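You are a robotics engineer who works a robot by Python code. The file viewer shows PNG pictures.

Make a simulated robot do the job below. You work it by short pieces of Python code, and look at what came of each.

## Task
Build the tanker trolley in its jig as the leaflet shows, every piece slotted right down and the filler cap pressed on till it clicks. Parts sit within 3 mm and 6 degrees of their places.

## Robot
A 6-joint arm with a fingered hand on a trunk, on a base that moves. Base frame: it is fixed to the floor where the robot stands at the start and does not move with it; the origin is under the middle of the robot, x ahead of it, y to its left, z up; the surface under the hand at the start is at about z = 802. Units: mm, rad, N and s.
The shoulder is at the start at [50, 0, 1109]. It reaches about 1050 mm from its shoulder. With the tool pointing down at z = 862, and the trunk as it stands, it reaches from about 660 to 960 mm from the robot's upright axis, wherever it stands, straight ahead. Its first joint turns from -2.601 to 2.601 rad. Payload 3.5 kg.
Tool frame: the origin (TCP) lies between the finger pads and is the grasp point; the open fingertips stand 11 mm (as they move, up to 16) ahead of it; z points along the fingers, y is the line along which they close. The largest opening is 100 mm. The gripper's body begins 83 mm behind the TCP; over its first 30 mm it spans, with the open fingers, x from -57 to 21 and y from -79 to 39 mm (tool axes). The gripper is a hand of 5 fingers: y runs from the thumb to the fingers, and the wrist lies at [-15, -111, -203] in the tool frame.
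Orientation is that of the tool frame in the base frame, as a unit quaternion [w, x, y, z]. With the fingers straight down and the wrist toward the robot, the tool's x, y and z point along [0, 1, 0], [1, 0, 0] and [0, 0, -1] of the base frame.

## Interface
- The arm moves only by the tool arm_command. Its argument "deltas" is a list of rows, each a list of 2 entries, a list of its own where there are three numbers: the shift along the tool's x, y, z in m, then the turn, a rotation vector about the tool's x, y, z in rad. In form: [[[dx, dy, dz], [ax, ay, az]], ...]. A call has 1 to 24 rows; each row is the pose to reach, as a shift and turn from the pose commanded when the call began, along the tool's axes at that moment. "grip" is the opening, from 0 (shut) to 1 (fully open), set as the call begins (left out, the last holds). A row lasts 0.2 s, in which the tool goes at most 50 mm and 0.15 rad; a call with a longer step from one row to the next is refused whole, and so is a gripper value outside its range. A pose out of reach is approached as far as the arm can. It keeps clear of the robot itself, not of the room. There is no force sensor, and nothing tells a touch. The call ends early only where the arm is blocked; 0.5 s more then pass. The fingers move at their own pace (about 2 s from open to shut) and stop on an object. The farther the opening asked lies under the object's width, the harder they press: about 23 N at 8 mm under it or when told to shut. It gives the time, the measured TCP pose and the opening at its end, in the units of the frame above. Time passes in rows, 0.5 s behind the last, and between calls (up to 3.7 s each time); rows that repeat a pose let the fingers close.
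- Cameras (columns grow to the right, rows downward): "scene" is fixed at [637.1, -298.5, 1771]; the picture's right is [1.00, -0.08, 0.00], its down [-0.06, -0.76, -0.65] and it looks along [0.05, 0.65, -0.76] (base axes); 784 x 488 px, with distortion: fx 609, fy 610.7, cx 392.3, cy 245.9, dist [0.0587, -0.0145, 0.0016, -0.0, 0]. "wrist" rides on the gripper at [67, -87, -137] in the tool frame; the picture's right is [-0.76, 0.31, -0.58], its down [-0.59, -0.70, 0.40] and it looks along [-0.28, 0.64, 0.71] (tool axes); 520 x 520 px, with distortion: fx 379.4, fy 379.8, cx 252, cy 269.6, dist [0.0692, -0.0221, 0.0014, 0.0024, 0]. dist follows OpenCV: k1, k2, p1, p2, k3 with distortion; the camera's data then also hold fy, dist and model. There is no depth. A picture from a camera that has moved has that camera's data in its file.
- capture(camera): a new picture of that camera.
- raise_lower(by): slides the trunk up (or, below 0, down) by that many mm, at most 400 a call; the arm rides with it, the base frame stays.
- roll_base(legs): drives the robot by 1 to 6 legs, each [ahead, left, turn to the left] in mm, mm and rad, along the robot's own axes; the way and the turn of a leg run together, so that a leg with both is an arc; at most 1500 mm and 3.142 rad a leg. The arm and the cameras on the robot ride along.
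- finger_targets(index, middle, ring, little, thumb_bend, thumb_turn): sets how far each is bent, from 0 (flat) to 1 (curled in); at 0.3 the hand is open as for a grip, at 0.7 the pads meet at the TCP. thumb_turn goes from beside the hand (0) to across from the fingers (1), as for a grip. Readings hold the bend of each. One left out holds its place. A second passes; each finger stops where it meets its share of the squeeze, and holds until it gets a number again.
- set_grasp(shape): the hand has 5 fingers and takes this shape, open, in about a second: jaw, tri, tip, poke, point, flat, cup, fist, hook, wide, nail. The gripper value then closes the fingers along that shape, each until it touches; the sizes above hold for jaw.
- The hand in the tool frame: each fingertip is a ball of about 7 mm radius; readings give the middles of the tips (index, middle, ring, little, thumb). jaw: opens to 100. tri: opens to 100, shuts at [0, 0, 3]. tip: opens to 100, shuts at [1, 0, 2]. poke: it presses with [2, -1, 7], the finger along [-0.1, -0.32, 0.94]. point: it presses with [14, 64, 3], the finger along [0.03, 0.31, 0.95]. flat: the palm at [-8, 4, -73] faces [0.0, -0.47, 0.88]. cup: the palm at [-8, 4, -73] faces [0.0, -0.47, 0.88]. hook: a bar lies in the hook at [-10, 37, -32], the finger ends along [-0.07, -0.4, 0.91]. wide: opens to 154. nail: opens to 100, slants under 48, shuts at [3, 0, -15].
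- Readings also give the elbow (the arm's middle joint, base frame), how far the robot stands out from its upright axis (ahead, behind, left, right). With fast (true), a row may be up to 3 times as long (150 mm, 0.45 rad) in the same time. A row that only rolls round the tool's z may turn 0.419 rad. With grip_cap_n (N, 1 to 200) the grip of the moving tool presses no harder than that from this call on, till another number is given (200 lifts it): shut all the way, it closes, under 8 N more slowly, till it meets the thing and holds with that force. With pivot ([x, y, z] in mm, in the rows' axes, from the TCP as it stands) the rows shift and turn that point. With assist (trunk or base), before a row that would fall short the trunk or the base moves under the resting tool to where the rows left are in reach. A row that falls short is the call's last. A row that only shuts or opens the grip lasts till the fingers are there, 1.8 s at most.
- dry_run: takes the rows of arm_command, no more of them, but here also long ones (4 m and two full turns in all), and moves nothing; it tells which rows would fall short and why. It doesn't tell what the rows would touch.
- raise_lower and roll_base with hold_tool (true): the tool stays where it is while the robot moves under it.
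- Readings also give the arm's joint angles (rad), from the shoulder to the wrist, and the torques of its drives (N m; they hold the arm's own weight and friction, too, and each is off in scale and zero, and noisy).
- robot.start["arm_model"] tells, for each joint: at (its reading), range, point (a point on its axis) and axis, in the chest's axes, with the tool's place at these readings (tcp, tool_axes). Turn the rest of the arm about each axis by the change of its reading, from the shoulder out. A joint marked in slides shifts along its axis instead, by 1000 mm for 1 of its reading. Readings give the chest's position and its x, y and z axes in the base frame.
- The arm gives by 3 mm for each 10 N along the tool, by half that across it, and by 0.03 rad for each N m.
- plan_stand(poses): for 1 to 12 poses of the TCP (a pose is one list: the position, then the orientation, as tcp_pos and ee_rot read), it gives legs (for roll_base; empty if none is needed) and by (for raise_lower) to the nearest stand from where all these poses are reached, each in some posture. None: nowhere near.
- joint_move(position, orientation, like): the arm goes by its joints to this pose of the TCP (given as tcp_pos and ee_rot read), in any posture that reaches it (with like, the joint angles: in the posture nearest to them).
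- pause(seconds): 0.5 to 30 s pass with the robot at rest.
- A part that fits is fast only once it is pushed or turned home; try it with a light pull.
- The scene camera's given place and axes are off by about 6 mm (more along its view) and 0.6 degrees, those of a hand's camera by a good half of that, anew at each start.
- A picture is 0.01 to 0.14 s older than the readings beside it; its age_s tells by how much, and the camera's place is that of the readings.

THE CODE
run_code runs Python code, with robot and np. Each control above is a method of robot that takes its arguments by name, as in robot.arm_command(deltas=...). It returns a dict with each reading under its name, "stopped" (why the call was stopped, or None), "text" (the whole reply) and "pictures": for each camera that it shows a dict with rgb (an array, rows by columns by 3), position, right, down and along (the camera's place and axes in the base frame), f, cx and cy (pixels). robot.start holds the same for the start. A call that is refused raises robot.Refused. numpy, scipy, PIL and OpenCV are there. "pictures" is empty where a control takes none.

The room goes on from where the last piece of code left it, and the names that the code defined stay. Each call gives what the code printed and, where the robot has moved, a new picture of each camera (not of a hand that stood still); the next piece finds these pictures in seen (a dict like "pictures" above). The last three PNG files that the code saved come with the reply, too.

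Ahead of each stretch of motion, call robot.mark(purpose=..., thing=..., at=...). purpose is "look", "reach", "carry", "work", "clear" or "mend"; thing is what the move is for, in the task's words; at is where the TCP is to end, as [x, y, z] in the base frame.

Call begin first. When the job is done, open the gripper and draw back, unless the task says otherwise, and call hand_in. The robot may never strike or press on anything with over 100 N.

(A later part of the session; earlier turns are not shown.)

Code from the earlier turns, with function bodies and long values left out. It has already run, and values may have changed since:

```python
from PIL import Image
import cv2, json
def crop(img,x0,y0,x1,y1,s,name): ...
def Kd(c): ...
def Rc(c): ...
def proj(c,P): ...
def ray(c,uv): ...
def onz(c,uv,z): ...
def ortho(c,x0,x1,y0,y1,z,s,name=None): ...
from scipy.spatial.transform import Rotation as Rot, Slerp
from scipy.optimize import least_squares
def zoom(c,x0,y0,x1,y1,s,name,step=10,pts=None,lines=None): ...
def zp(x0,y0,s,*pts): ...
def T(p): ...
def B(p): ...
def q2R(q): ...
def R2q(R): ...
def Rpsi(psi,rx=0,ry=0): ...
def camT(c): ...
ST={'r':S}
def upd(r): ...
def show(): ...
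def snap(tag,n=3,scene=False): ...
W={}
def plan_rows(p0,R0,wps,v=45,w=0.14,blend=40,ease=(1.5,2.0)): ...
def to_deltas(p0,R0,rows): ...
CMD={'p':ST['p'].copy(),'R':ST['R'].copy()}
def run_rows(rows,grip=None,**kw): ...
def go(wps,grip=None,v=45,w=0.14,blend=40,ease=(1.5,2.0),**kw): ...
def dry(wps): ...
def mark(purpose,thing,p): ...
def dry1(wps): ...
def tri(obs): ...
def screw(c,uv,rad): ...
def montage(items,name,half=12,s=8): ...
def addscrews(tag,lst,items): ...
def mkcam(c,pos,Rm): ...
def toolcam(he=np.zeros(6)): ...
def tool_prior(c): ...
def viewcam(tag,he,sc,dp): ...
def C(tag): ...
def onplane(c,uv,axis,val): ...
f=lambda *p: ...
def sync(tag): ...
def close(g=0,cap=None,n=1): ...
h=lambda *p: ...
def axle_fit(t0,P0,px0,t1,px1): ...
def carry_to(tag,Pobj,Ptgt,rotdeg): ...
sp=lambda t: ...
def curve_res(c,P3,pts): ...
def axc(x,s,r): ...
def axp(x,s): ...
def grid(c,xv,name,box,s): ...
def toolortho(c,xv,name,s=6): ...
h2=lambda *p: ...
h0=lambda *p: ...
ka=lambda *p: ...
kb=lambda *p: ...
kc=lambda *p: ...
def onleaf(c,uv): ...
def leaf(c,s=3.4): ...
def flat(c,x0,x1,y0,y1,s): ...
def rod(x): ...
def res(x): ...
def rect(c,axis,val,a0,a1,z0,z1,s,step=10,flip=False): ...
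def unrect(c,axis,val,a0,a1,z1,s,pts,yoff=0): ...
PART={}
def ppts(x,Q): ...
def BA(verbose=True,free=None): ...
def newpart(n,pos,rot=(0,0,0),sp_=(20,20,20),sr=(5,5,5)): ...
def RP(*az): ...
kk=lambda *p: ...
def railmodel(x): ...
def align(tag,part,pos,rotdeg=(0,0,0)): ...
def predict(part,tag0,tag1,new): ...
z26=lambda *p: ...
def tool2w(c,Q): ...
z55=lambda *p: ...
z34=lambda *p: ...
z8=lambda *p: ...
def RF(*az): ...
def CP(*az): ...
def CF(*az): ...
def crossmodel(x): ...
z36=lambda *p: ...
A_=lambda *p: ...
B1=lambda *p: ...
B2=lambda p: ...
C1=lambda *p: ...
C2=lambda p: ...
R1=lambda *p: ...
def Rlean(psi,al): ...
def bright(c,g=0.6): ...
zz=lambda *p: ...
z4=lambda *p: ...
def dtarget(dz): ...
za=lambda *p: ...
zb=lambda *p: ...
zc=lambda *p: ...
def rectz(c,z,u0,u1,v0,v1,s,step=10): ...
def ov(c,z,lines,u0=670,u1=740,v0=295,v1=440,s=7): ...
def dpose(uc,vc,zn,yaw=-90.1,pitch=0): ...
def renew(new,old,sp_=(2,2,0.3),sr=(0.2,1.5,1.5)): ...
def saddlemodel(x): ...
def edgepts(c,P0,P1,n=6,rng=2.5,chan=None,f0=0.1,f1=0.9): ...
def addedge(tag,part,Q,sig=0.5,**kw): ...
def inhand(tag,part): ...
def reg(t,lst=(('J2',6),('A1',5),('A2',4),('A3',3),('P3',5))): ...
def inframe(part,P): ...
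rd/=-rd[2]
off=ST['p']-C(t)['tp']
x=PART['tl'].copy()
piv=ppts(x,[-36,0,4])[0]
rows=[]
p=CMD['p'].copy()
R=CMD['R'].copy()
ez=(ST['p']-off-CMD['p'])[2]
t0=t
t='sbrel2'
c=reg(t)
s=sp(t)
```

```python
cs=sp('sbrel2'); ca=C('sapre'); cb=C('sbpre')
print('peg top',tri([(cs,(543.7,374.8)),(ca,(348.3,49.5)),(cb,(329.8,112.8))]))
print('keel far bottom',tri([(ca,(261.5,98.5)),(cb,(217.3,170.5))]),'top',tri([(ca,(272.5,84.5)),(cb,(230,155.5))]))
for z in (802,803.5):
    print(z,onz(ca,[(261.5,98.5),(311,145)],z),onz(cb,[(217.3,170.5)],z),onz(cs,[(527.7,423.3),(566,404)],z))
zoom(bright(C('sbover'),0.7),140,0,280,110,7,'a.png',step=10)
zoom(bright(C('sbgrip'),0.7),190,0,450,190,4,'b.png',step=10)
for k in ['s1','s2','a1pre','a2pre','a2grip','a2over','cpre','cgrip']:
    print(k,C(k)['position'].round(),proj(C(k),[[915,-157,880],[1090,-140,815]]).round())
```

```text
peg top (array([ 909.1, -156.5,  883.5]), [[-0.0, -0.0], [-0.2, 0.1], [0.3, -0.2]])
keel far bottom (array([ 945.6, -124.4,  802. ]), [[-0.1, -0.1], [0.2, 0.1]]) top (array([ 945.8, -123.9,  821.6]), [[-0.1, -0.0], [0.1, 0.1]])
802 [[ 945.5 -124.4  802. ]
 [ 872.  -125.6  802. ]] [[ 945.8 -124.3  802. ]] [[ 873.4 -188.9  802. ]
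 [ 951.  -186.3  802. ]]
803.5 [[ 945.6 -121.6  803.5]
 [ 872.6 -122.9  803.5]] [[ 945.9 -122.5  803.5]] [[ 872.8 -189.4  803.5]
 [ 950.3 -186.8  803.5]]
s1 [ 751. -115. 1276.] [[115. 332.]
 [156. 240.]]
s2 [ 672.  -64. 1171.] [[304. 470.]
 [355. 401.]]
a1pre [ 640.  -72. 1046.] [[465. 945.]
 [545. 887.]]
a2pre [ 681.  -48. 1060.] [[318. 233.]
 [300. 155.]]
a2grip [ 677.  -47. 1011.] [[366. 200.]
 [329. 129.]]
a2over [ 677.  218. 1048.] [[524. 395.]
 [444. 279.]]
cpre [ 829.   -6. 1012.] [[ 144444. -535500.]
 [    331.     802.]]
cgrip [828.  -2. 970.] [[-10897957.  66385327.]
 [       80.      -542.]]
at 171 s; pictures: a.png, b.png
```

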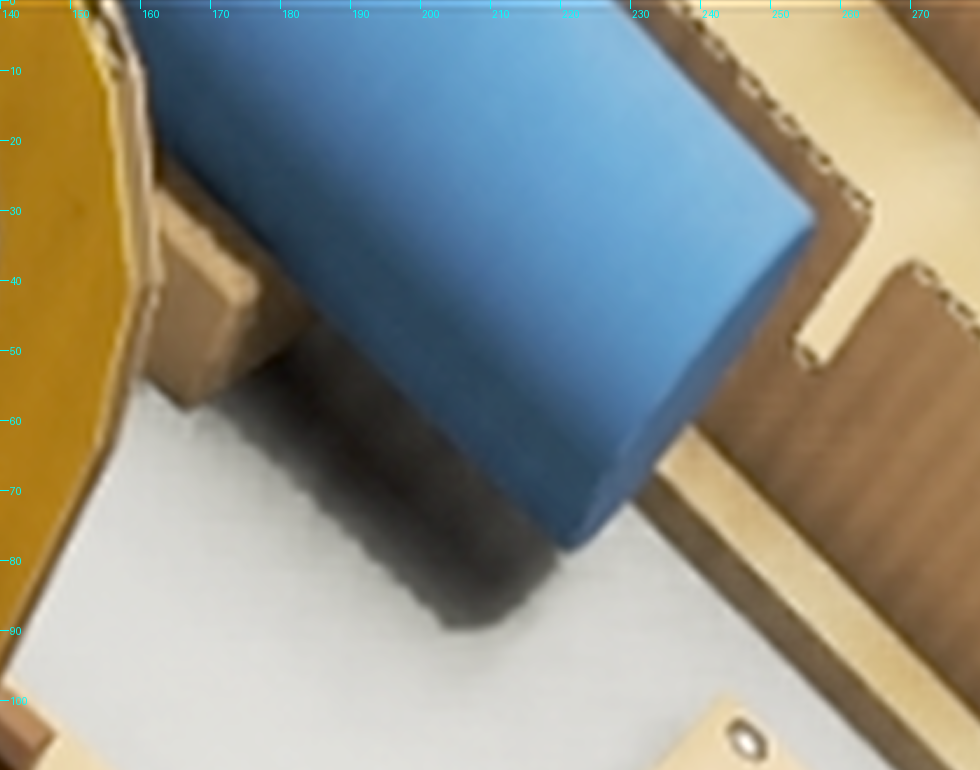

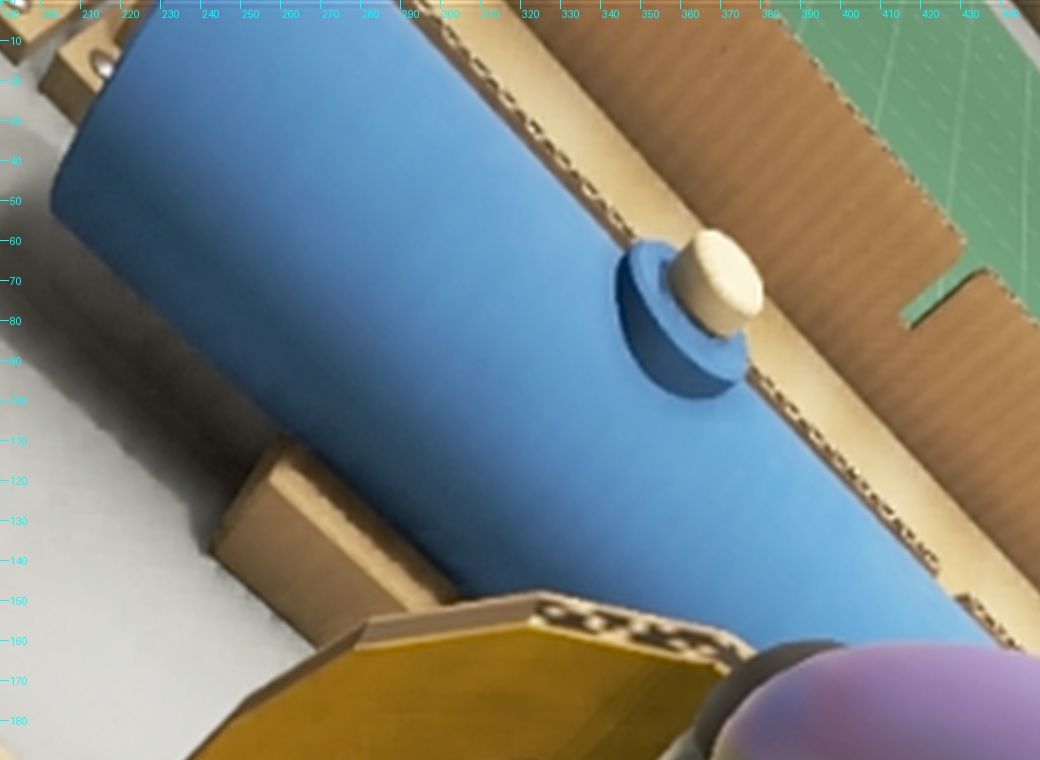

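```python
def leaf(c,v0,v1,s0,s1,sc):
    a=np.array([995,0,803.]); b=np.array([1144,0,1066.]); d=(b-a)/np.linalg.norm(b-a)
    V,S=np.meshgrid(np.linspace(v1,v0,int((v1-v0)*sc)),np.linspace(s1,s0,int((s1-s0)*sc)))
    P=a+S.reshape(-1,1)*d; P[:,1]=V.ravel(); uv=proj(c,P).astype(np.float32)
    return cv2.remap(c['rgb'],uv[:,0].reshape(V.shape),uv[:,1].reshape(V.shape),cv2.INTER_CUBIC)
best=[]
for k in W:
    if k in('scene',): continue
    try: cc=C(k)
    except Exception as e: continue
    P=np.array([1070,80,935.]); 
    if (P-cc['position'])@cc['along']>50:
        q=proj(cc,[P])[0]
        if 0<q[0]<520 and 0<q[1]<520: best.append((round(np.linalg.norm(P-cc['position'])),k,q.round().tolist()))
print(sorted(best))
Image.fromarray(leaf(sp('sbrel2'),-85,345,0,305,2.5)).save('a.png')
zoom(C('sagrip'),0,0,260,230,4.2,'b.png',step=0)
```

```text
[(363, 'sbfix', [375.0, 417.0]), (365, 'sbmid3', [252.0, 264.0]), (369, 'sbover', [131.0, 130.0]), (423, 'a2set', [452.0, 98.0]), (430, 'r2base', [446.0, 229.0]), (431, 'a2over', [420.0, 112.0]), (454, 'r2lift', [478.0, 268.0]), (474, 'r1over2', [480.0, 139.0]), (476, 'r1over', [475.0, 137.0]), (480, 'r1al', [513.0, 204.0]), (485, 's2', [350.0, 209.0]), (506, 's1', [9.0, 65.0]), (529, 'r2rel', [504.0, 79.0]), (530, 'r2in', [504.0, 79.0]), (533, 'r2over', [483.0, 97.0]), (628, 'dre', [491.0, 286.0]), (628, 'drel', [491.0, 286.0]), (628, 'dseat', [490.0, 288.0]), (631, 'dlow', [470.0, 289.0]), (636, 'dover', [449.0, 304.0])]
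at 171 s; pictures: a.png, b.png
```

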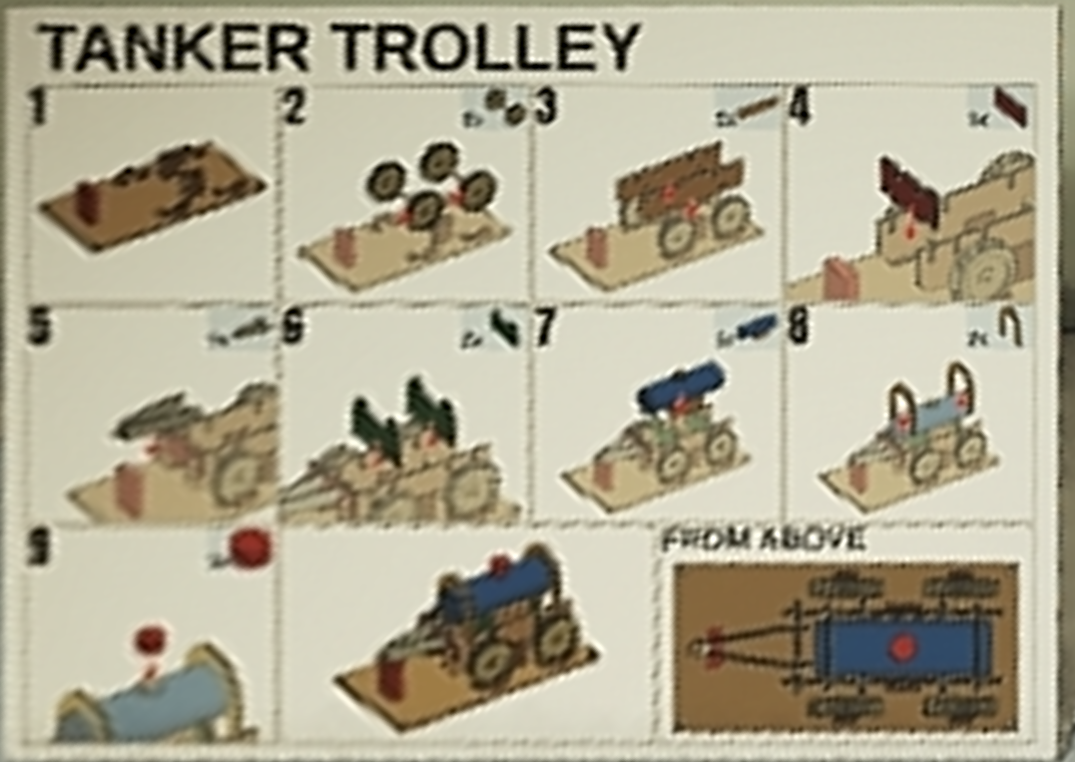

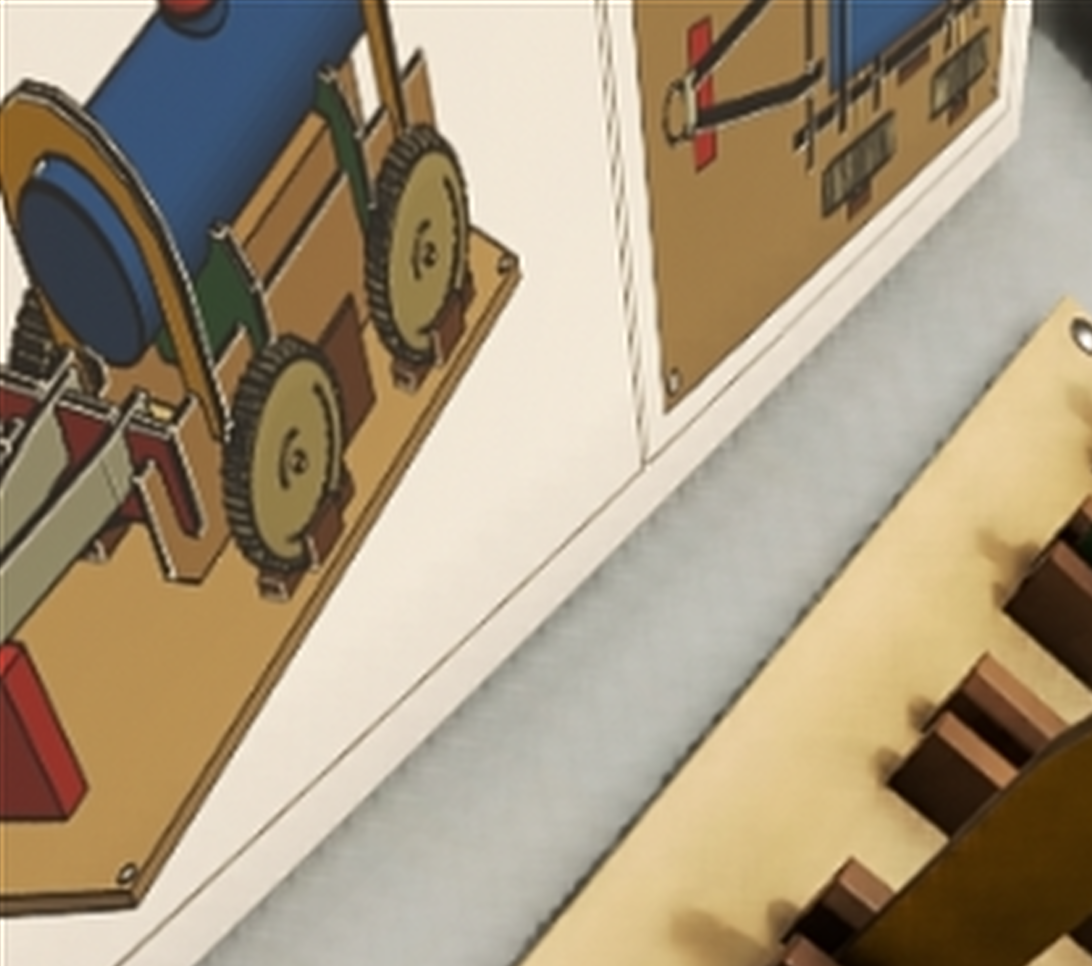

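```python
blue=[-1,0,1]
def tanklocal_sil(x,cam,r):
    Rr=Rot.from_rotvec(x[3:]).as_matrix(); o=(cam['position']-x[:3])@Rr
    d=np.hypot(o[1],o[2]); a=np.arctan2(o[2],o[1]); b=np.arccos(r/d)
    return [np.array([r*np.cos(a+sg*b),r*np.sin(a+sg*b)]) for sg in (1,-1)]
def circ(x0,r,a0=0,a1=360,n=40): 
    a=np.radians(np.linspace(a0,a1,n)); return np.c_[np.full(n,x0),r*np.cos(a),r*np.sin(a)]
def hcirc(z,r,n=40):
    a=np.radians(np.linspace(0,360,n)); return np.c_[r*np.cos(a),r*np.sin(a),np.full(n,z)]
TK=dict(r=28,h=92,kl=37,kw=32,kz0=-38,kz1=-18.4,cr=13,cz=33,pr=7.5,pz=43.5)
def tankmodel(x,cam,K=None):
    K=K or TK; L=[circ(K['h'],K['r']),circ(-K['h'],K['r']),hcirc(K['cz'],K['cr']),hcirc(K['pz'],K['pr'])]
    for yz in tanklocal_sil(x,cam,K['r']): L.append(np.array([[a,*yz] for a in np.linspace(-K['h'],K['h'],7)]))
    b=np.array([[1,1],[1,-1],[-1,-1],[-1,1],[1,1]])*[K['kl'],K['kw']]
    for z in (K['kz0'],K['kz1']): L.append(np.c_[b,np.full(5,z)])
    return [proj(cam,ppts(x,l)) for l in L]
newpart('tank0',[909,-156.5,840],(0,0,1.3))
cg=C('sbgrip'); co=C('sbover')
def silobs(cam,x,segs,rng=3):
    out=[]
    for side,(a0,a1) in segs:
        yz=tanklocal_sil(x,cam,TK['r'])[side]; P=ppts(x,[[a0,*yz],[a1,*yz]])
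        uv,off=edgepts(cam,P[0],P[1],n=4,rng=rng,chan=blue); print(side,a0,a1,off); out.append((side,uv))
    return out
zoom(bright(cb,0.7),160,10,400,230,4.3,'a.png',step=10,lines=tankmodel(PART['tank0'],cb))
zoom(bright(cs,0.8),470,325,650,445,6,'c.png',step=10,lines=tankmodel(PART['tank0'],cs))
zoom(bright(ca,0.7),220,0,420,170,5,'b.png',step=10,lines=tankmodel(PART['tank0'],ca))
```

```text
at 171 s; pictures: a.png, c.png, b.png
```

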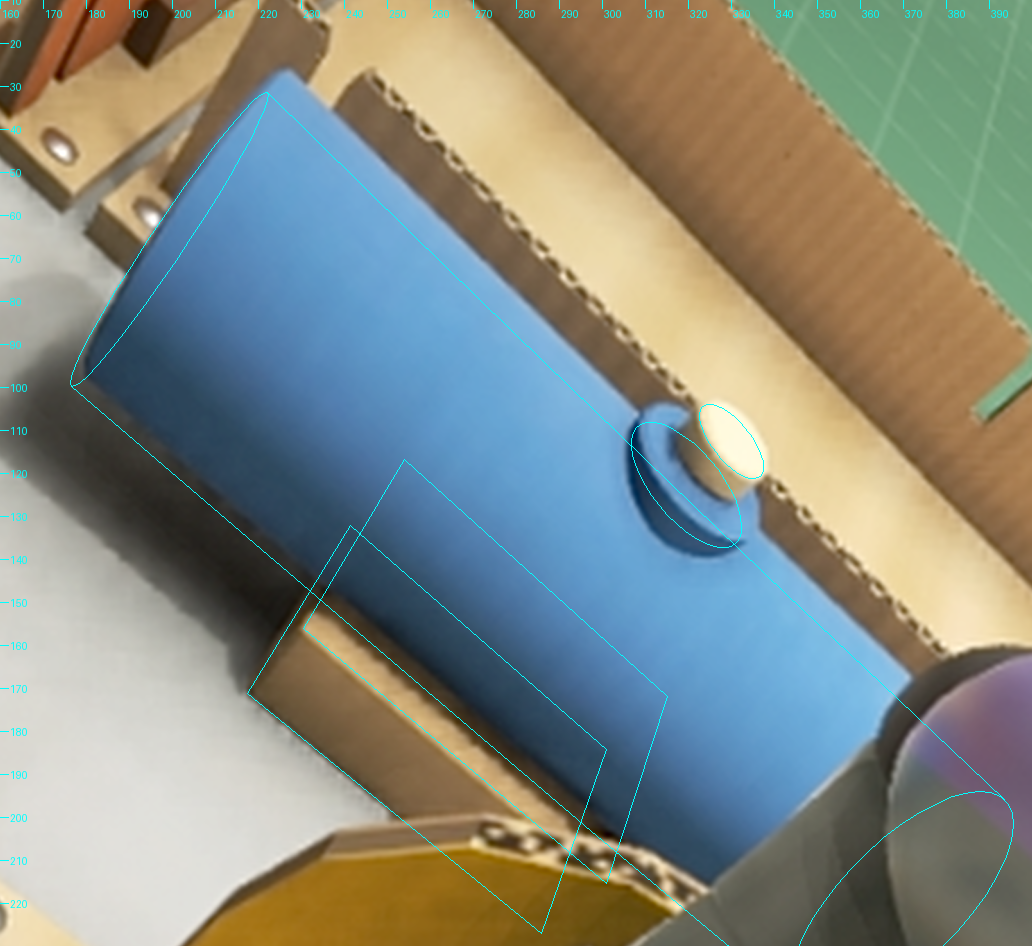

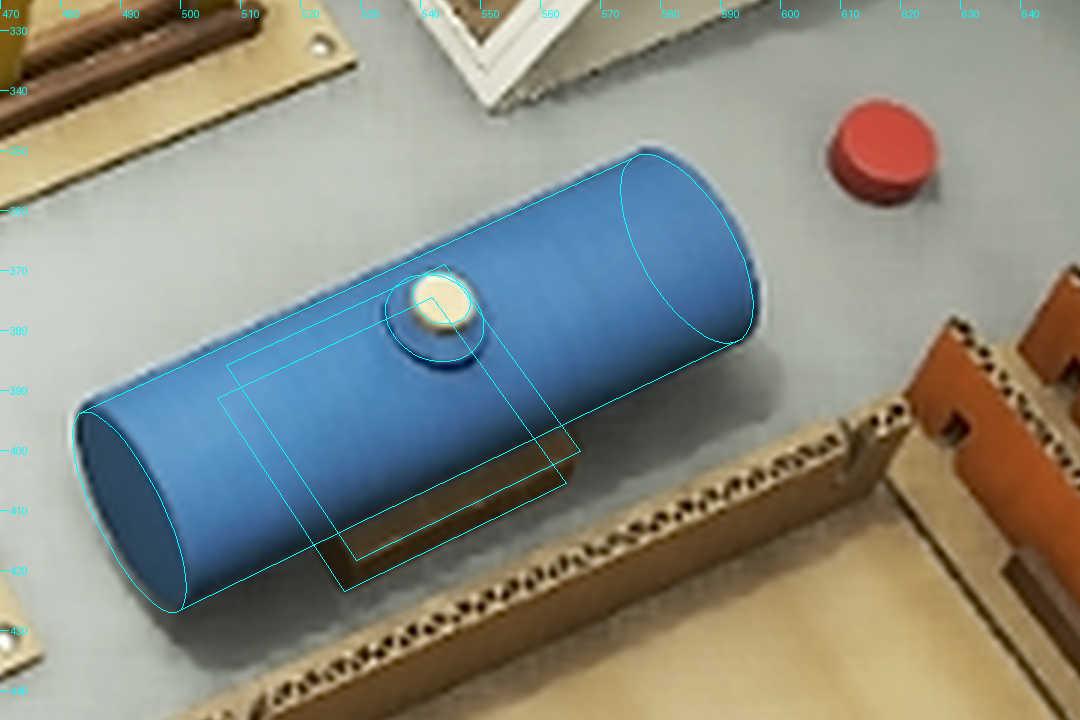

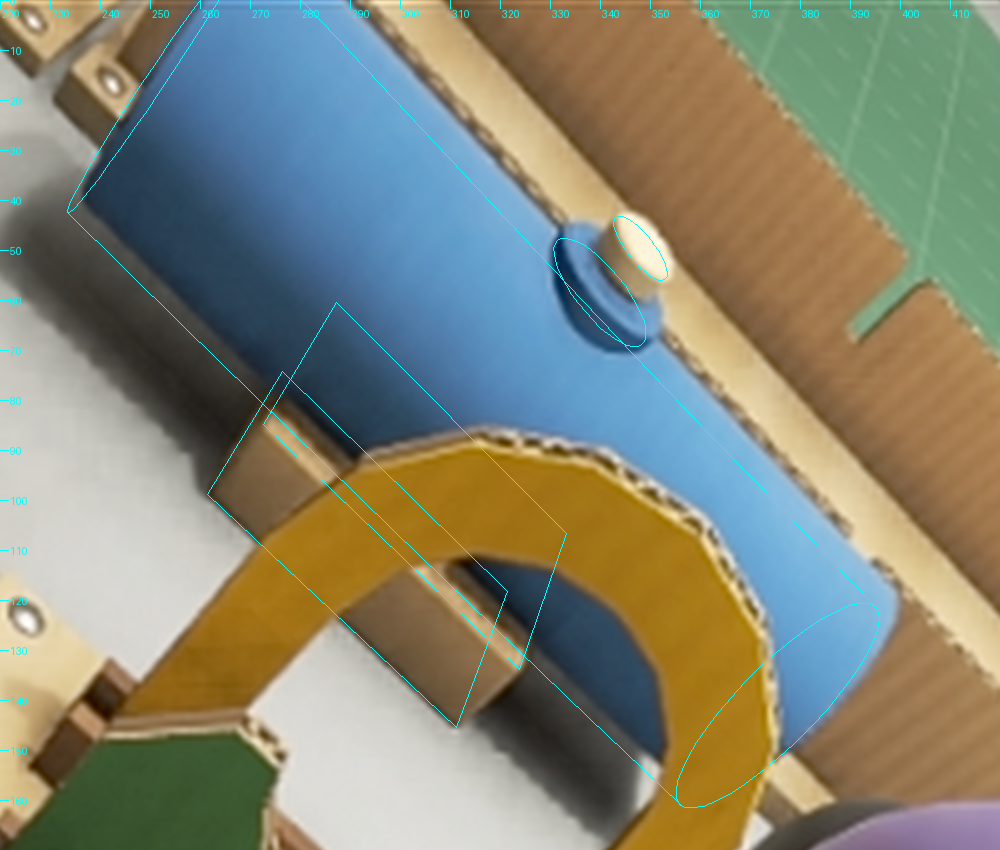

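```python
TK.update(r=28.5,kz0=-42.5,kz1=-23,cz=32,cr=13.5,pz=39.2,pr=8)
x0=np.r_[909,-156.5,844.5,0,0,np.radians(1.3)]
def side_top(cam,x): 
    s_=tanklocal_sil(x,cam,TK['r']); return int(s_[1][1]>s_[0][1])
ob=[]
for cam,top,bot in [(cb,[(20,85),(-50,-20)],[(45,85)]),(ca,[(20,50),(-88,-30)],[(45,85)]),(cg,[(20,50),(-55,-20)],[(45,85)]),(co,[(-88,-55)],[(-85,-50)]),(cs,[(20,85),(-85,-20)],[(45,85),(-85,-45)])]:
    tp_=side_top(cam,x0)
    for sd,uv in silobs(cam,x0,[(tp_,a) for a in top]+[(1-tp_,a) for a in bot]): ob.append((cam,sd,uv))
ends=[(cb,1,[(182,88),(195,64),(210,42)]),(ca,1,[(238,34),(250,14)]),(ca,-1,[(398,128),(390,140),(381,149)]),(co,-1,[(249,44),(238,60),(227,74)]),(cs,1,[(588,356),(594,365),(596.7,374)]),(cs,-1,[(483,402),(487,413),(493,422)])]
def res(p):
    x=np.r_[p[:3],0,0,p[3]]; r_,h_=p[4:6]; out=[]
    for cam,sd,uv in ob:
        yz=tanklocal_sil(x,cam,r_)[sd]; out.append(curve_res(cam,ppts(x,[[a,*yz] for a in np.linspace(-110,110,12)]),uv))
    for cam,sg,uv in ends: out.append(curve_res(cam,ppts(x,circ(sg*h_,r_,n=120)),np.array(uv,float)))
    return np.concatenate(out)
so=least_squares(res,np.r_[909,-156.5,844.5,0.02,28.5,92],loss='soft_l1',f_scale=0.5); print(np.round(so.x,2).tolist(),np.degrees(so.x[3]),np.round(so.fun,1).tolist())
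```

```text
0 20 85 [0.3 0.3 0.4 0.5]
0 -50 -20 [0.1 0.  0.1 0.2]
1 45 85 [-0.5 -0.6 -0.7 -0.2]
0 20 50 [0.8 0.8 0.8 0.8]
0 -88 -30 [0.2 0.3 0.3 0.5]
1 45 85 [ 0.2 -0.2  0.  -0.1]
0 20 50 [2.9 2.9 2.9 2.9]
0 -55 -20 [2.6 2.6 2.7 2.8]
1 45 85 [1.6 1.4 1.5 1.6]
0 -88 -55 [-1.1 -1.1 -1.2 -1.1]
1 -85 -50 [-1.7 -1.7 -1.6 -1.3]
1 20 85 [0.4 0.5 0.5 0.6]
1 -85 -20 [0.  0.1 0.2 0.2]
0 45 85 [0.1 0.2 0.3 0.2]
0 -85 -45 [-2.5 -3.  -3.   0.1]
[908.68, -155.68, 844.93, 0.0, 28.88, 91.81] 0.14333385750890348 [-0.7, -0.9, -1.1, -1.2, 0.0, -0.2, -0.1, -0.1, -0.6, -0.9, -1.1, -0.8, 0.0, -0.1, -0.1, -0.2, 0.2, 0.2, 0.1, 0.2, 0.1, -0.4, -0.3, -0.5, 1.7, 1.6, 1.5, 1.4, 2.3, 2.2, 2.2, 2.2, 1.5, 1.1, 1.1, 1.0, -0.9, -0.9, -1.1, -1.1, -0.5, -0.5, -0.5, -0.3, 0.9, 0.8, 0.6, 0.5, 1.8, 1.7, 1.6, 1.3, -0.2, -0.2, -0.2, -0.5, -1.1, -1.8, -1.9, 1.1, 0.6, -0.1, -0.5, 0.1, 0.0, -0.0, 0.6, 0.5, 0.9, 0.6, 0.1, 0.4, -0.0, -0.2, 0.1, -0.3, -0.4]
at 171 s; pictures: none, as the robot has not moved
```

```python
def plane_of(c,uvs):
    d=np.array([np.ravel(ray(c,u)) if np.size(ray(c,u))==3 else np.ravel(ray(c,u)[1]) for u in uvs]); n=np.cross(d[0],d[-1]); n/=np.linalg.norm(n); return n,n@c['position']
n1,d1=plane_of(cs,[(520,438),(608,398.5)]); n2,d2=plane_of(cb,[(250,30),(378,160)])
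for u in (850,910,980):
    A=np.array([n1[1:],n2[1:]]); print(u,np.linalg.solve(A,[d1-n1[0]*u,d2-n2[0]*u]))
for k in ['s1','a2pre','a2grip']:
    cc=C(k); q=proj(cc,[[1090,-140,812]])[0]; x0,y0=int(q[0])-35,int(q[1])-35
    zoom(bright(cc,0.8),x0,y0,x0+70,y0+70,10,'cap_'+k+'.png',step=5)
```

```text
850 [-221.5  855.6]
910 [-222.1  855.6]
980 [-222.8  855.5]
at 171 s; pictures: cap_s1.png, cap_a2pre.png, cap_a2grip.png
```

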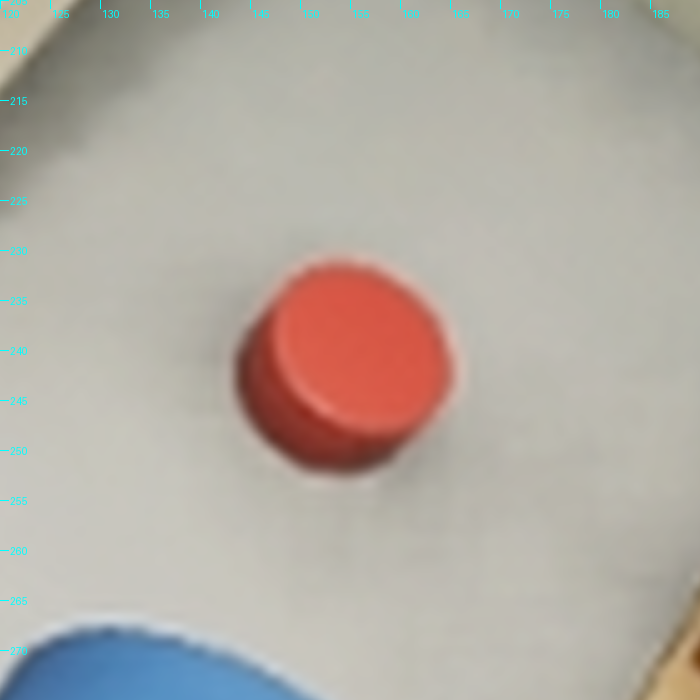

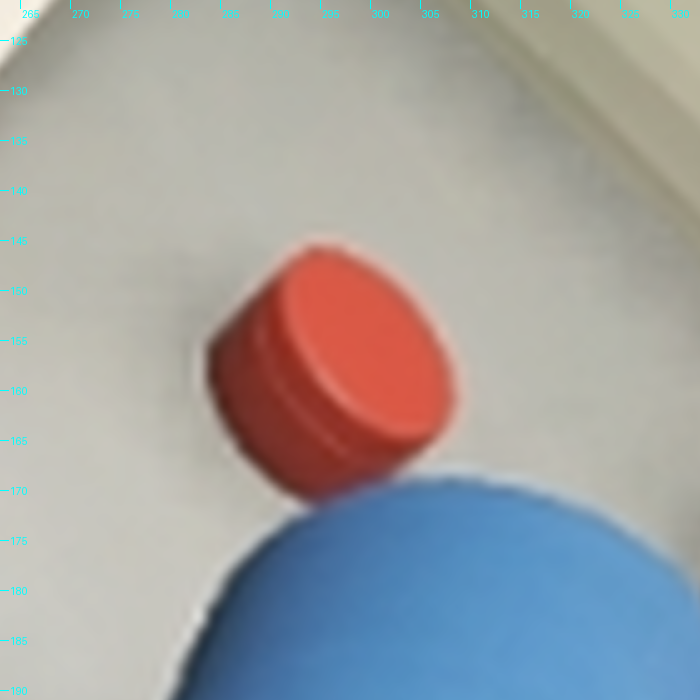

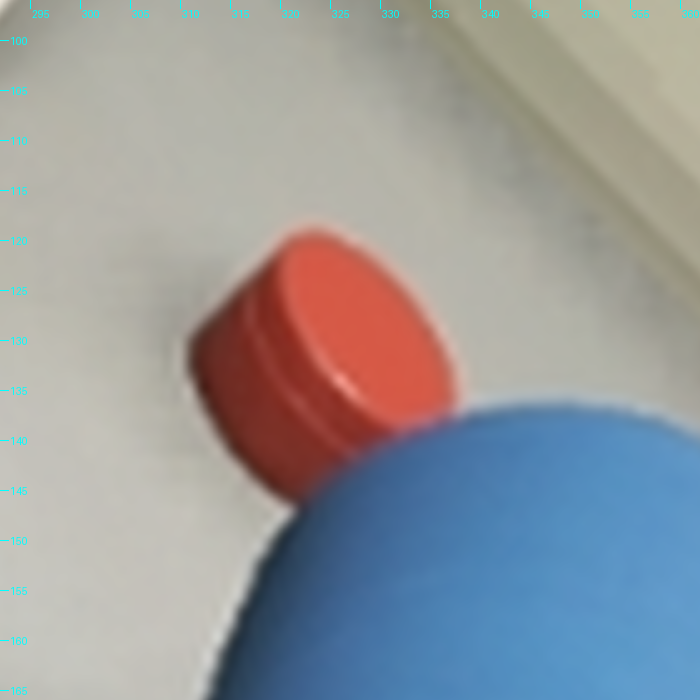

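```python
print('cap top',tri([(C('s1'),(156.2,239.6)),(C('a2pre'),(299.5,155.3)),(C('a2grip'),(328.6,129.3)),(cs,(617.3,349.3))]))
PART['tank0']=np.r_[908.9,-156.3,844.7,0,0,np.radians(0.8)]; TK.update(r=28.6,h=91.8)
sync('sbrel2')
Rt=Rot.from_euler('y',7,degrees=True).as_matrix()@Rpsi(-88)
gt=PART['tank0'][:3]-Rt@[2,-1,2.5]; print(gt)
p0=CMD['p'].copy(); R0=CMD['R'].copy()
pre=gt+[0,0,52]
wps=[(p0+[0,0,25],R0,14),(p0+[0,0,72],R0),(np.array([885,-125,960.]),Rt),(pre+[0,0,35],Rt),(pre,Rt,22)]
d=dry1(wps+[(gt,Rt)]); print(d); assert 'every' in d
mark('reach','tank',gt)
r=go(wps,grip=0.72,blend=30)
show()
t='tkpre'; snap(t,4,True); W[t]['sig']=(1.5,0.002)
c=C(t); s=sp(t)
zoom(bright(c,0.8),0,0,520,520,2,'a.png',step=20,lines=tankmodel(PART['tank0'],c))
zoom(bright(s,0.7),280,170,420,340,6,'b.png',step=10,lines=[proj(s,saddlemodel(PART[k])[0]) for k in('sseat','tseat')])
```

```text
cap top (array([1090.1, -139.8,  814.2]), [[-0.2, 0.2], [0.1, 0.3], [-0.1, 0.3], [0.2, -0.6]])
[ 907.3 -157.4  847.4]
every row is in reach
err p [1.6 1.2 0.6] rot(deg, table axes) [-0.27, 0.12, 0.05]
tcp [ 908.8 -156.2  900. ] psi -87.97 zaxis [-0.124, -0.0049, -0.9923] grip 71.6 tri stopped None t 175.2
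  q [0.166, 1.48, 0.0, 0.213, -0.658, -1.475, 1.393] tq [0.97, 12.27, 1.2, -1.8, -0.85, -0.16, -0.23] base [150.3, 131.1, 0.346] chest [152.0, 128.9, 1165.2]
  tips [[9.3, 42.6, 2.4], [-9.1, 42.8, 3.6], [-24.6, -16.8, -40.0], [-33.1, -15.5, -48.9], [0.0, -44.5, 2.9]] bend [0.41, 0.41, 0.93, 0.96, 0.41, 0.99]
at 175 s; pictures: scene, wrist, a.png, b.png
```

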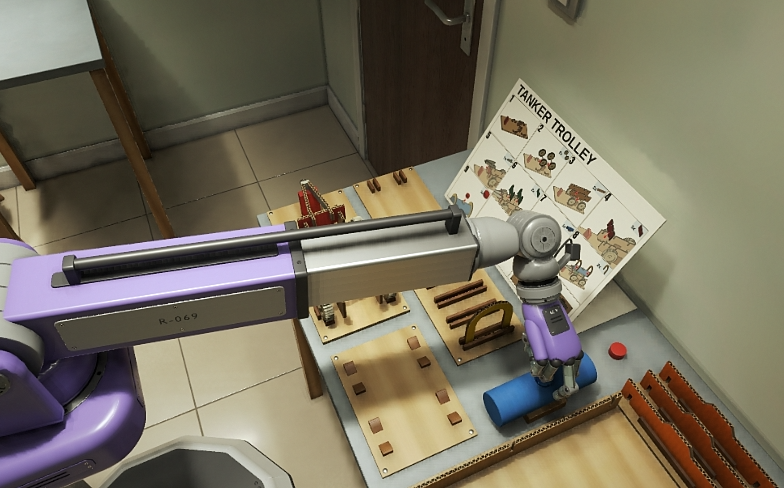

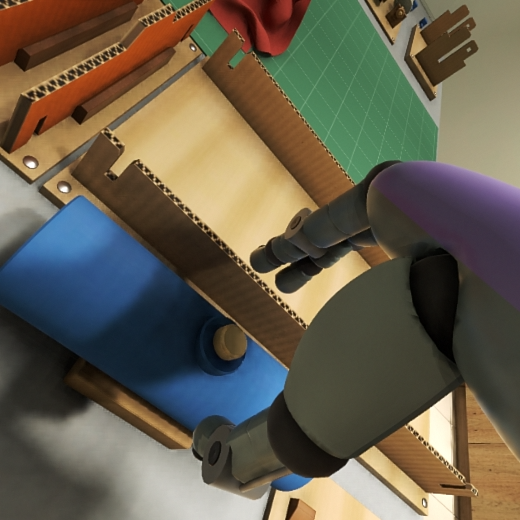

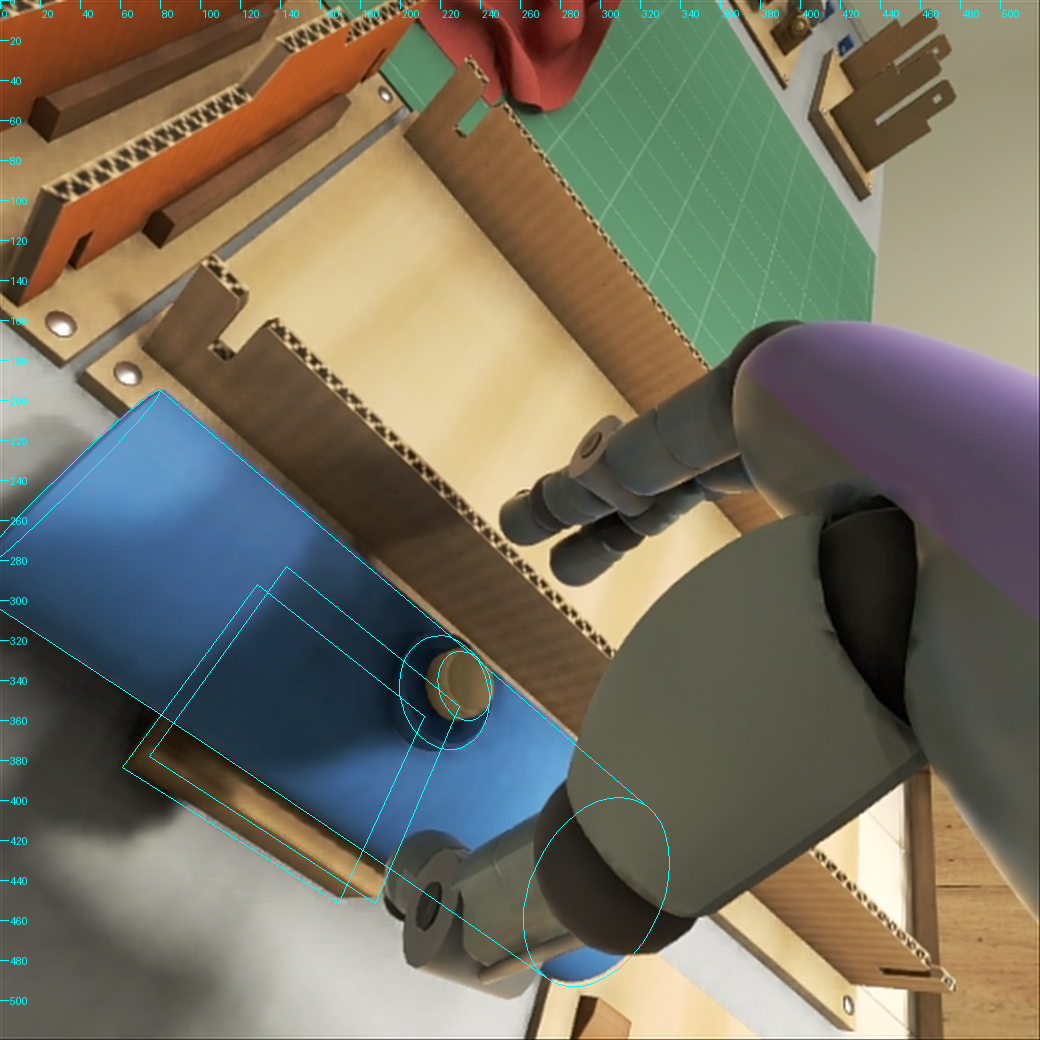

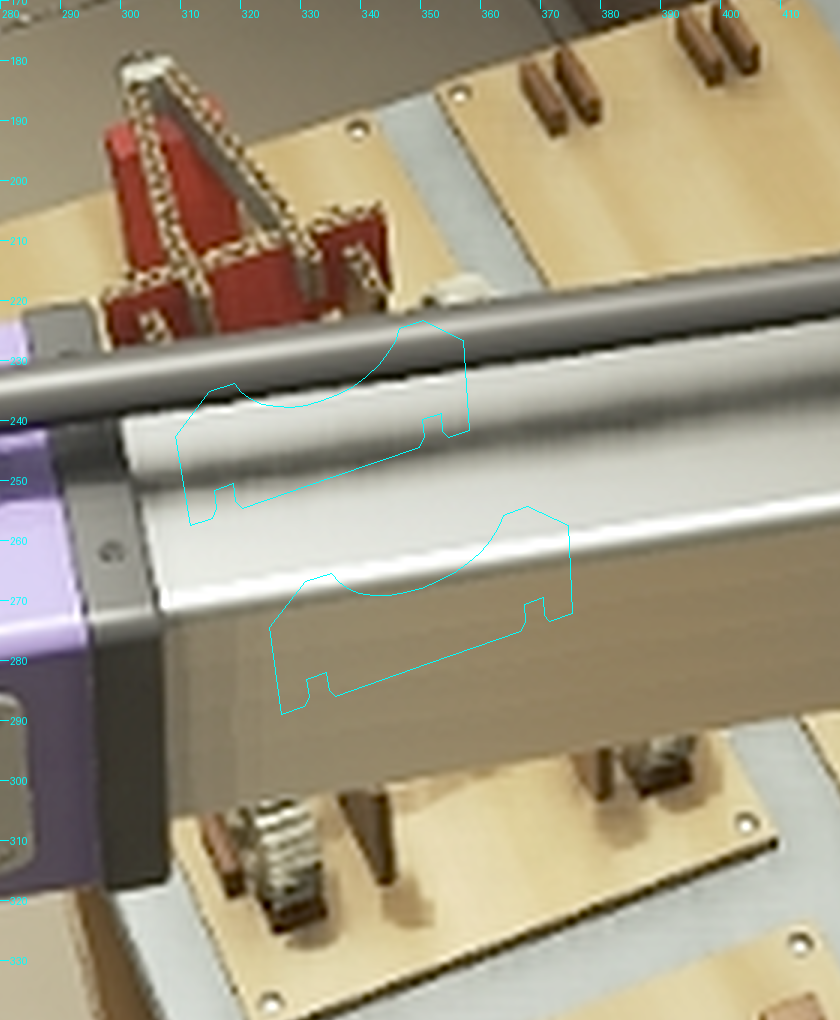

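```python
sync(t); print(CMD['p'])
r=go([(gt+[0,0,20],Rt,20),(gt+[0,0,-0.5],Rt,10)],blend=3)
show()
r=close(0,12,n=5)
show()
t='tkgrip'; snap(t,4,True); W[t]['sig']=(1.5,0.002)
c=C(t); s=sp(t)
zoom(bright(c,0.7),0,0,520,520,2,'a.png',step=20,lines=tankmodel(PART['tank0'],c))
zoom(bright(s,0.8),470,305,650,445,6,'c.png',step=10,lines=tankmodel(PART['tank0'],s))
x=PART['tank0']; tips=np.array(ST['r']['fingertips']); print('tips in tank frame',np.round((c['tp']+tips@c['tR'].T-x[:3])@Rot.from_rotvec(x[3:]).as_matrix(),1))
```

```text
[ 908.8 -155.8  899.4]
err p [0.9 0.2 0.6] rot(deg, table axes) [0.18, 0.05, 0.02]
tcp [ 908.2 -157.1  847.5] psi -87.99 zaxis [-0.1228, 0.003, -0.9924] grip 71.6 tri stopped None t 176.7
  q [0.171, 1.407, 0.0, 0.218, -0.656, -1.412, 1.435] tq [0.45, 11.85, 1.26, -3.56, -0.83, -0.09, -0.2] base [150.3, 131.1, 0.346] chest [152.0, 128.9, 1165.2]
  tips [[9.3, 42.6, 2.4], [-9.1, 42.8, 3.6], [-24.6, -16.8, -40.0], [-33.1, -15.5, -48.9], [0.0, -44.5, 2.9]] bend [0.41, 0.41, 0.93, 0.96, 0.41, 0.99]
err p [0.9 0.6 0.7] rot(deg, table axes) [0.29, 0.03, 0.01]
tcp [ 908.2 -156.8  847.6] psi -88.00 zaxis [-0.1225, 0.005, -0.9925] grip 50.9 tri stopped None t 178.9
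  q [0.169, 1.407, 0.0, 0.218, -0.656, -1.412, 1.435] tq [1.02, 12.22, 1.06, -3.26, -0.71, -0.17, -0.31] base [150.3, 131.1, 0.346] chest [152.0, 128.9, 1165.2]
  tips [[8.7, 31.5, 3.0], [-8.5, 31.2, 3.7], [-23.5, -19.9, -51.5], [-30.6, -18.1, -58.9], [0.4, -37.2, 2.4]] bend [0.51, 0.51, 1.0, 1.0, 0.49, 1.0]
tips in tank frame [[  8.  -31.4  -2.2]
 [ -9.2 -31.5  -0.8]
 [-18.4  19.   56.3]
 [-24.5  17.   64.5]
 [ -1.6  37.1  -0. ]]
at 179 s; pictures: scene, wrist, a.png, c.png
```

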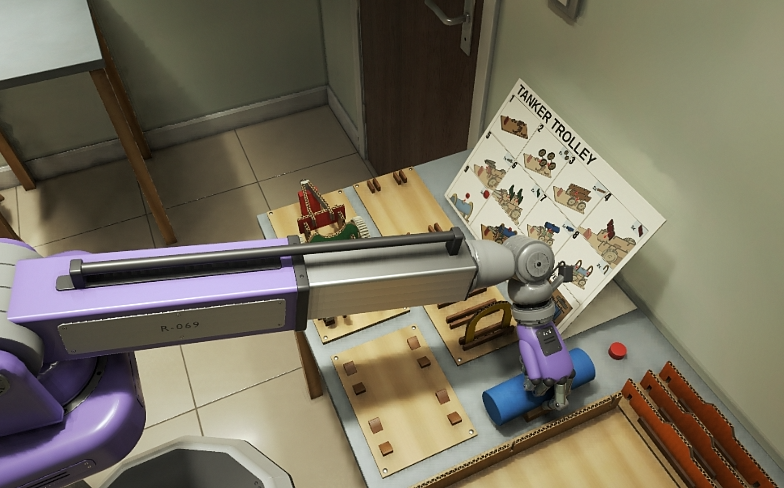

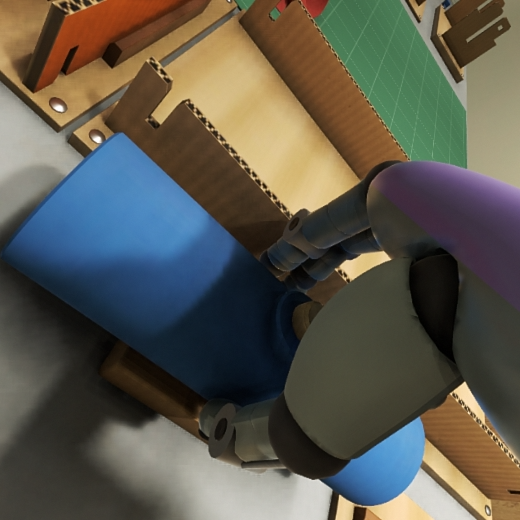

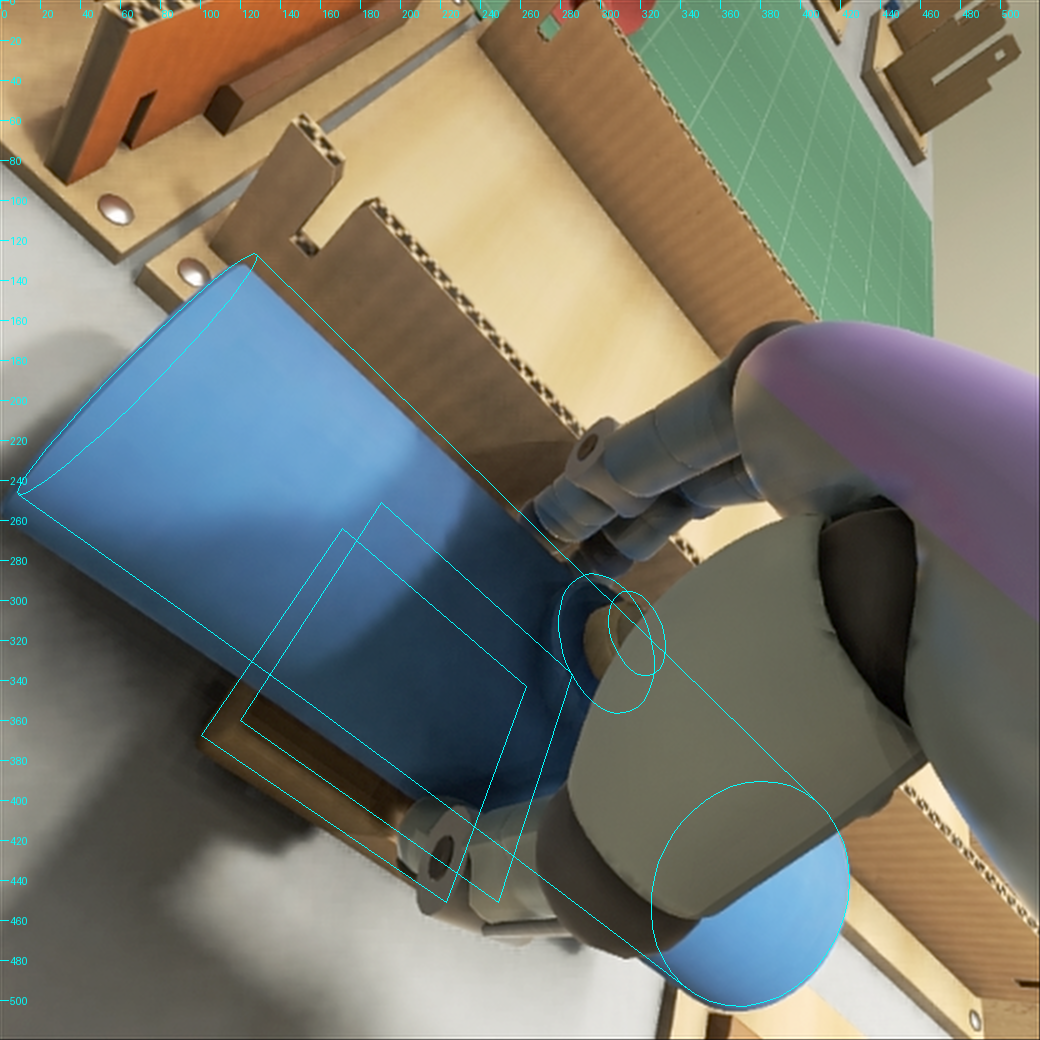

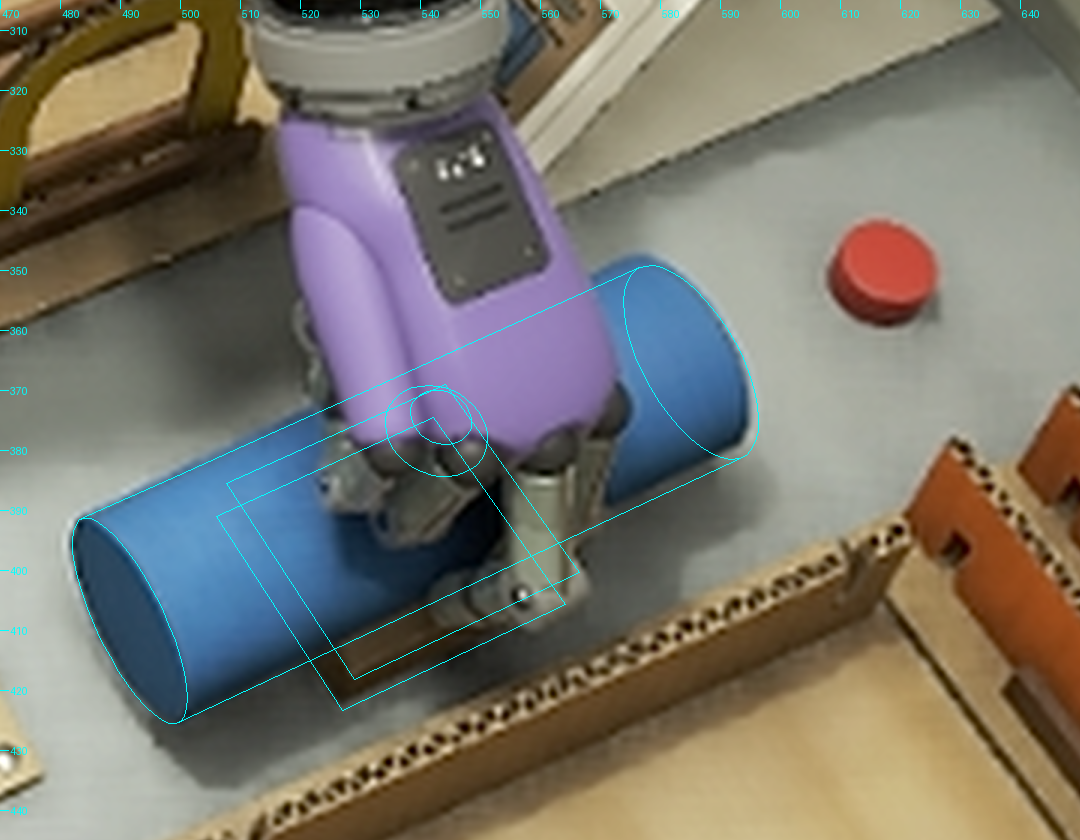

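```python
p0=CMD['p'].copy(); R0=CMD['R'].copy()
Rp=Rot.from_euler('z',87.7,degrees=True).as_matrix()@Rt
over=np.array([829.0,211.5,980.0])
Rmid=Rot.from_euler('z',8,degrees=True).as_matrix()@Rt
wps=[(p0+[0,0,14],R0,7),(p0+[0,2,75],R0),(np.array([900,-110,978.]),Rmid),(over,Rp)]
d=dry1(wps); print(d)
for f in (0.25,0.5,0.75):
    pp=wps[2][0]*(1-f)+over*f; RR=Rot.from_euler('z',8+79.7*f,degrees=True).as_matrix()@Rt
    print(f,np.linalg.norm(pp+RR@[-15,-111,-203]-[235,70,1166]))
rows=plan_rows(CMD['p'],CMD['R'],wps,40,0.13,40,(1.5,2.5)); print(len(rows))
print(robot.dry_run(deltas=to_deltas(CMD['p'],CMD['R'],rows[:24]))['text'].split('\n')[0])
```

```text
every row is in reach
0.25 601.0799109626173
0.5 555.1126754066606
0.75 523.4693410854709
19
every row is in reach
at 179 s; pictures: scene, wrist
```

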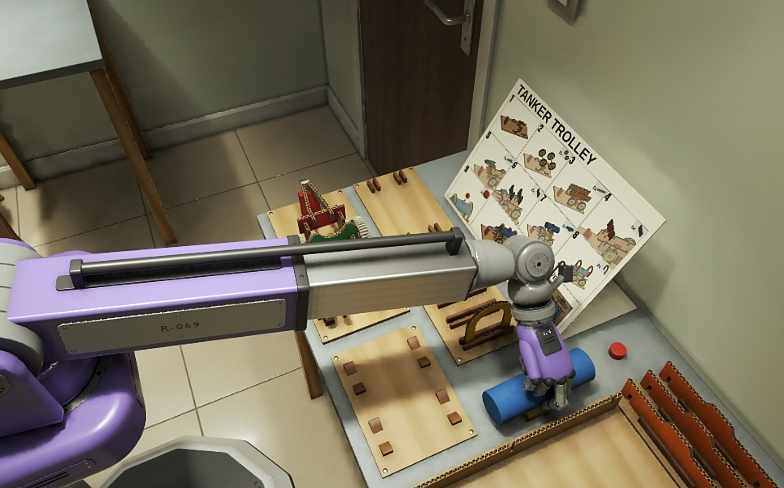

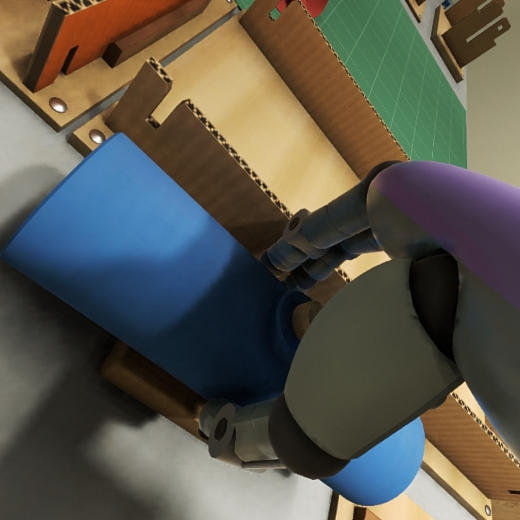

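```python
mark('carry','tank',[704.8,211.5,925])
r=go([(p0+[0,0,16],R0,7)])
show()
t='tklift'; snap(t,3,True); W[t]['sig']=(1.5,0.002)
newpart('tkg',[908.5,-153.8,844.7],(0,0,2.2)); predict('tkg','tkgrip',t,'tkl')
c=C(t); s=sp(t)
a=zoom(bright(C('tkgrip'),0.7),0,100,440,520,1.6,None,step=0,lines=tankmodel(PART['tkg'],C('tkgrip'))); b=zoom(bright(c,0.7),0,100,440,520,1.6,None,step=0,lines=tankmodel(PART['tkl'],c))
Image.fromarray(np.hstack([a,b])).save('a.png')
```

```text
err p [ 1.9  0.4 -0. ] rot(deg, table axes) [0.18, 0.05, 0.02]
tcp [ 909.2 -157.   862.9] psi -87.99 zaxis [-0.1228, 0.003, -0.9924] grip 50.9 tri stopped None t 180.4
  q [0.171, 1.429, 0.0, 0.216, -0.654, -1.431, 1.419] tq [1.43, 12.83, 1.29, -3.07, -0.78, -0.21, -0.25] base [150.3, 131.1, 0.346] chest [152.1, 128.9, 1165.2]
  tips [[8.7, 31.5, 3.0], [-8.6, 31.1, 4.2], [-23.3, -19.4, -54.8], [-31.6, -16.6, -62.7], [0.1, -36.5, 3.7]] bend [0.51, 0.5, 1.0, 1.0, 0.49, 1.0]
at 180 s; pictures: scene, wrist, a.png
```

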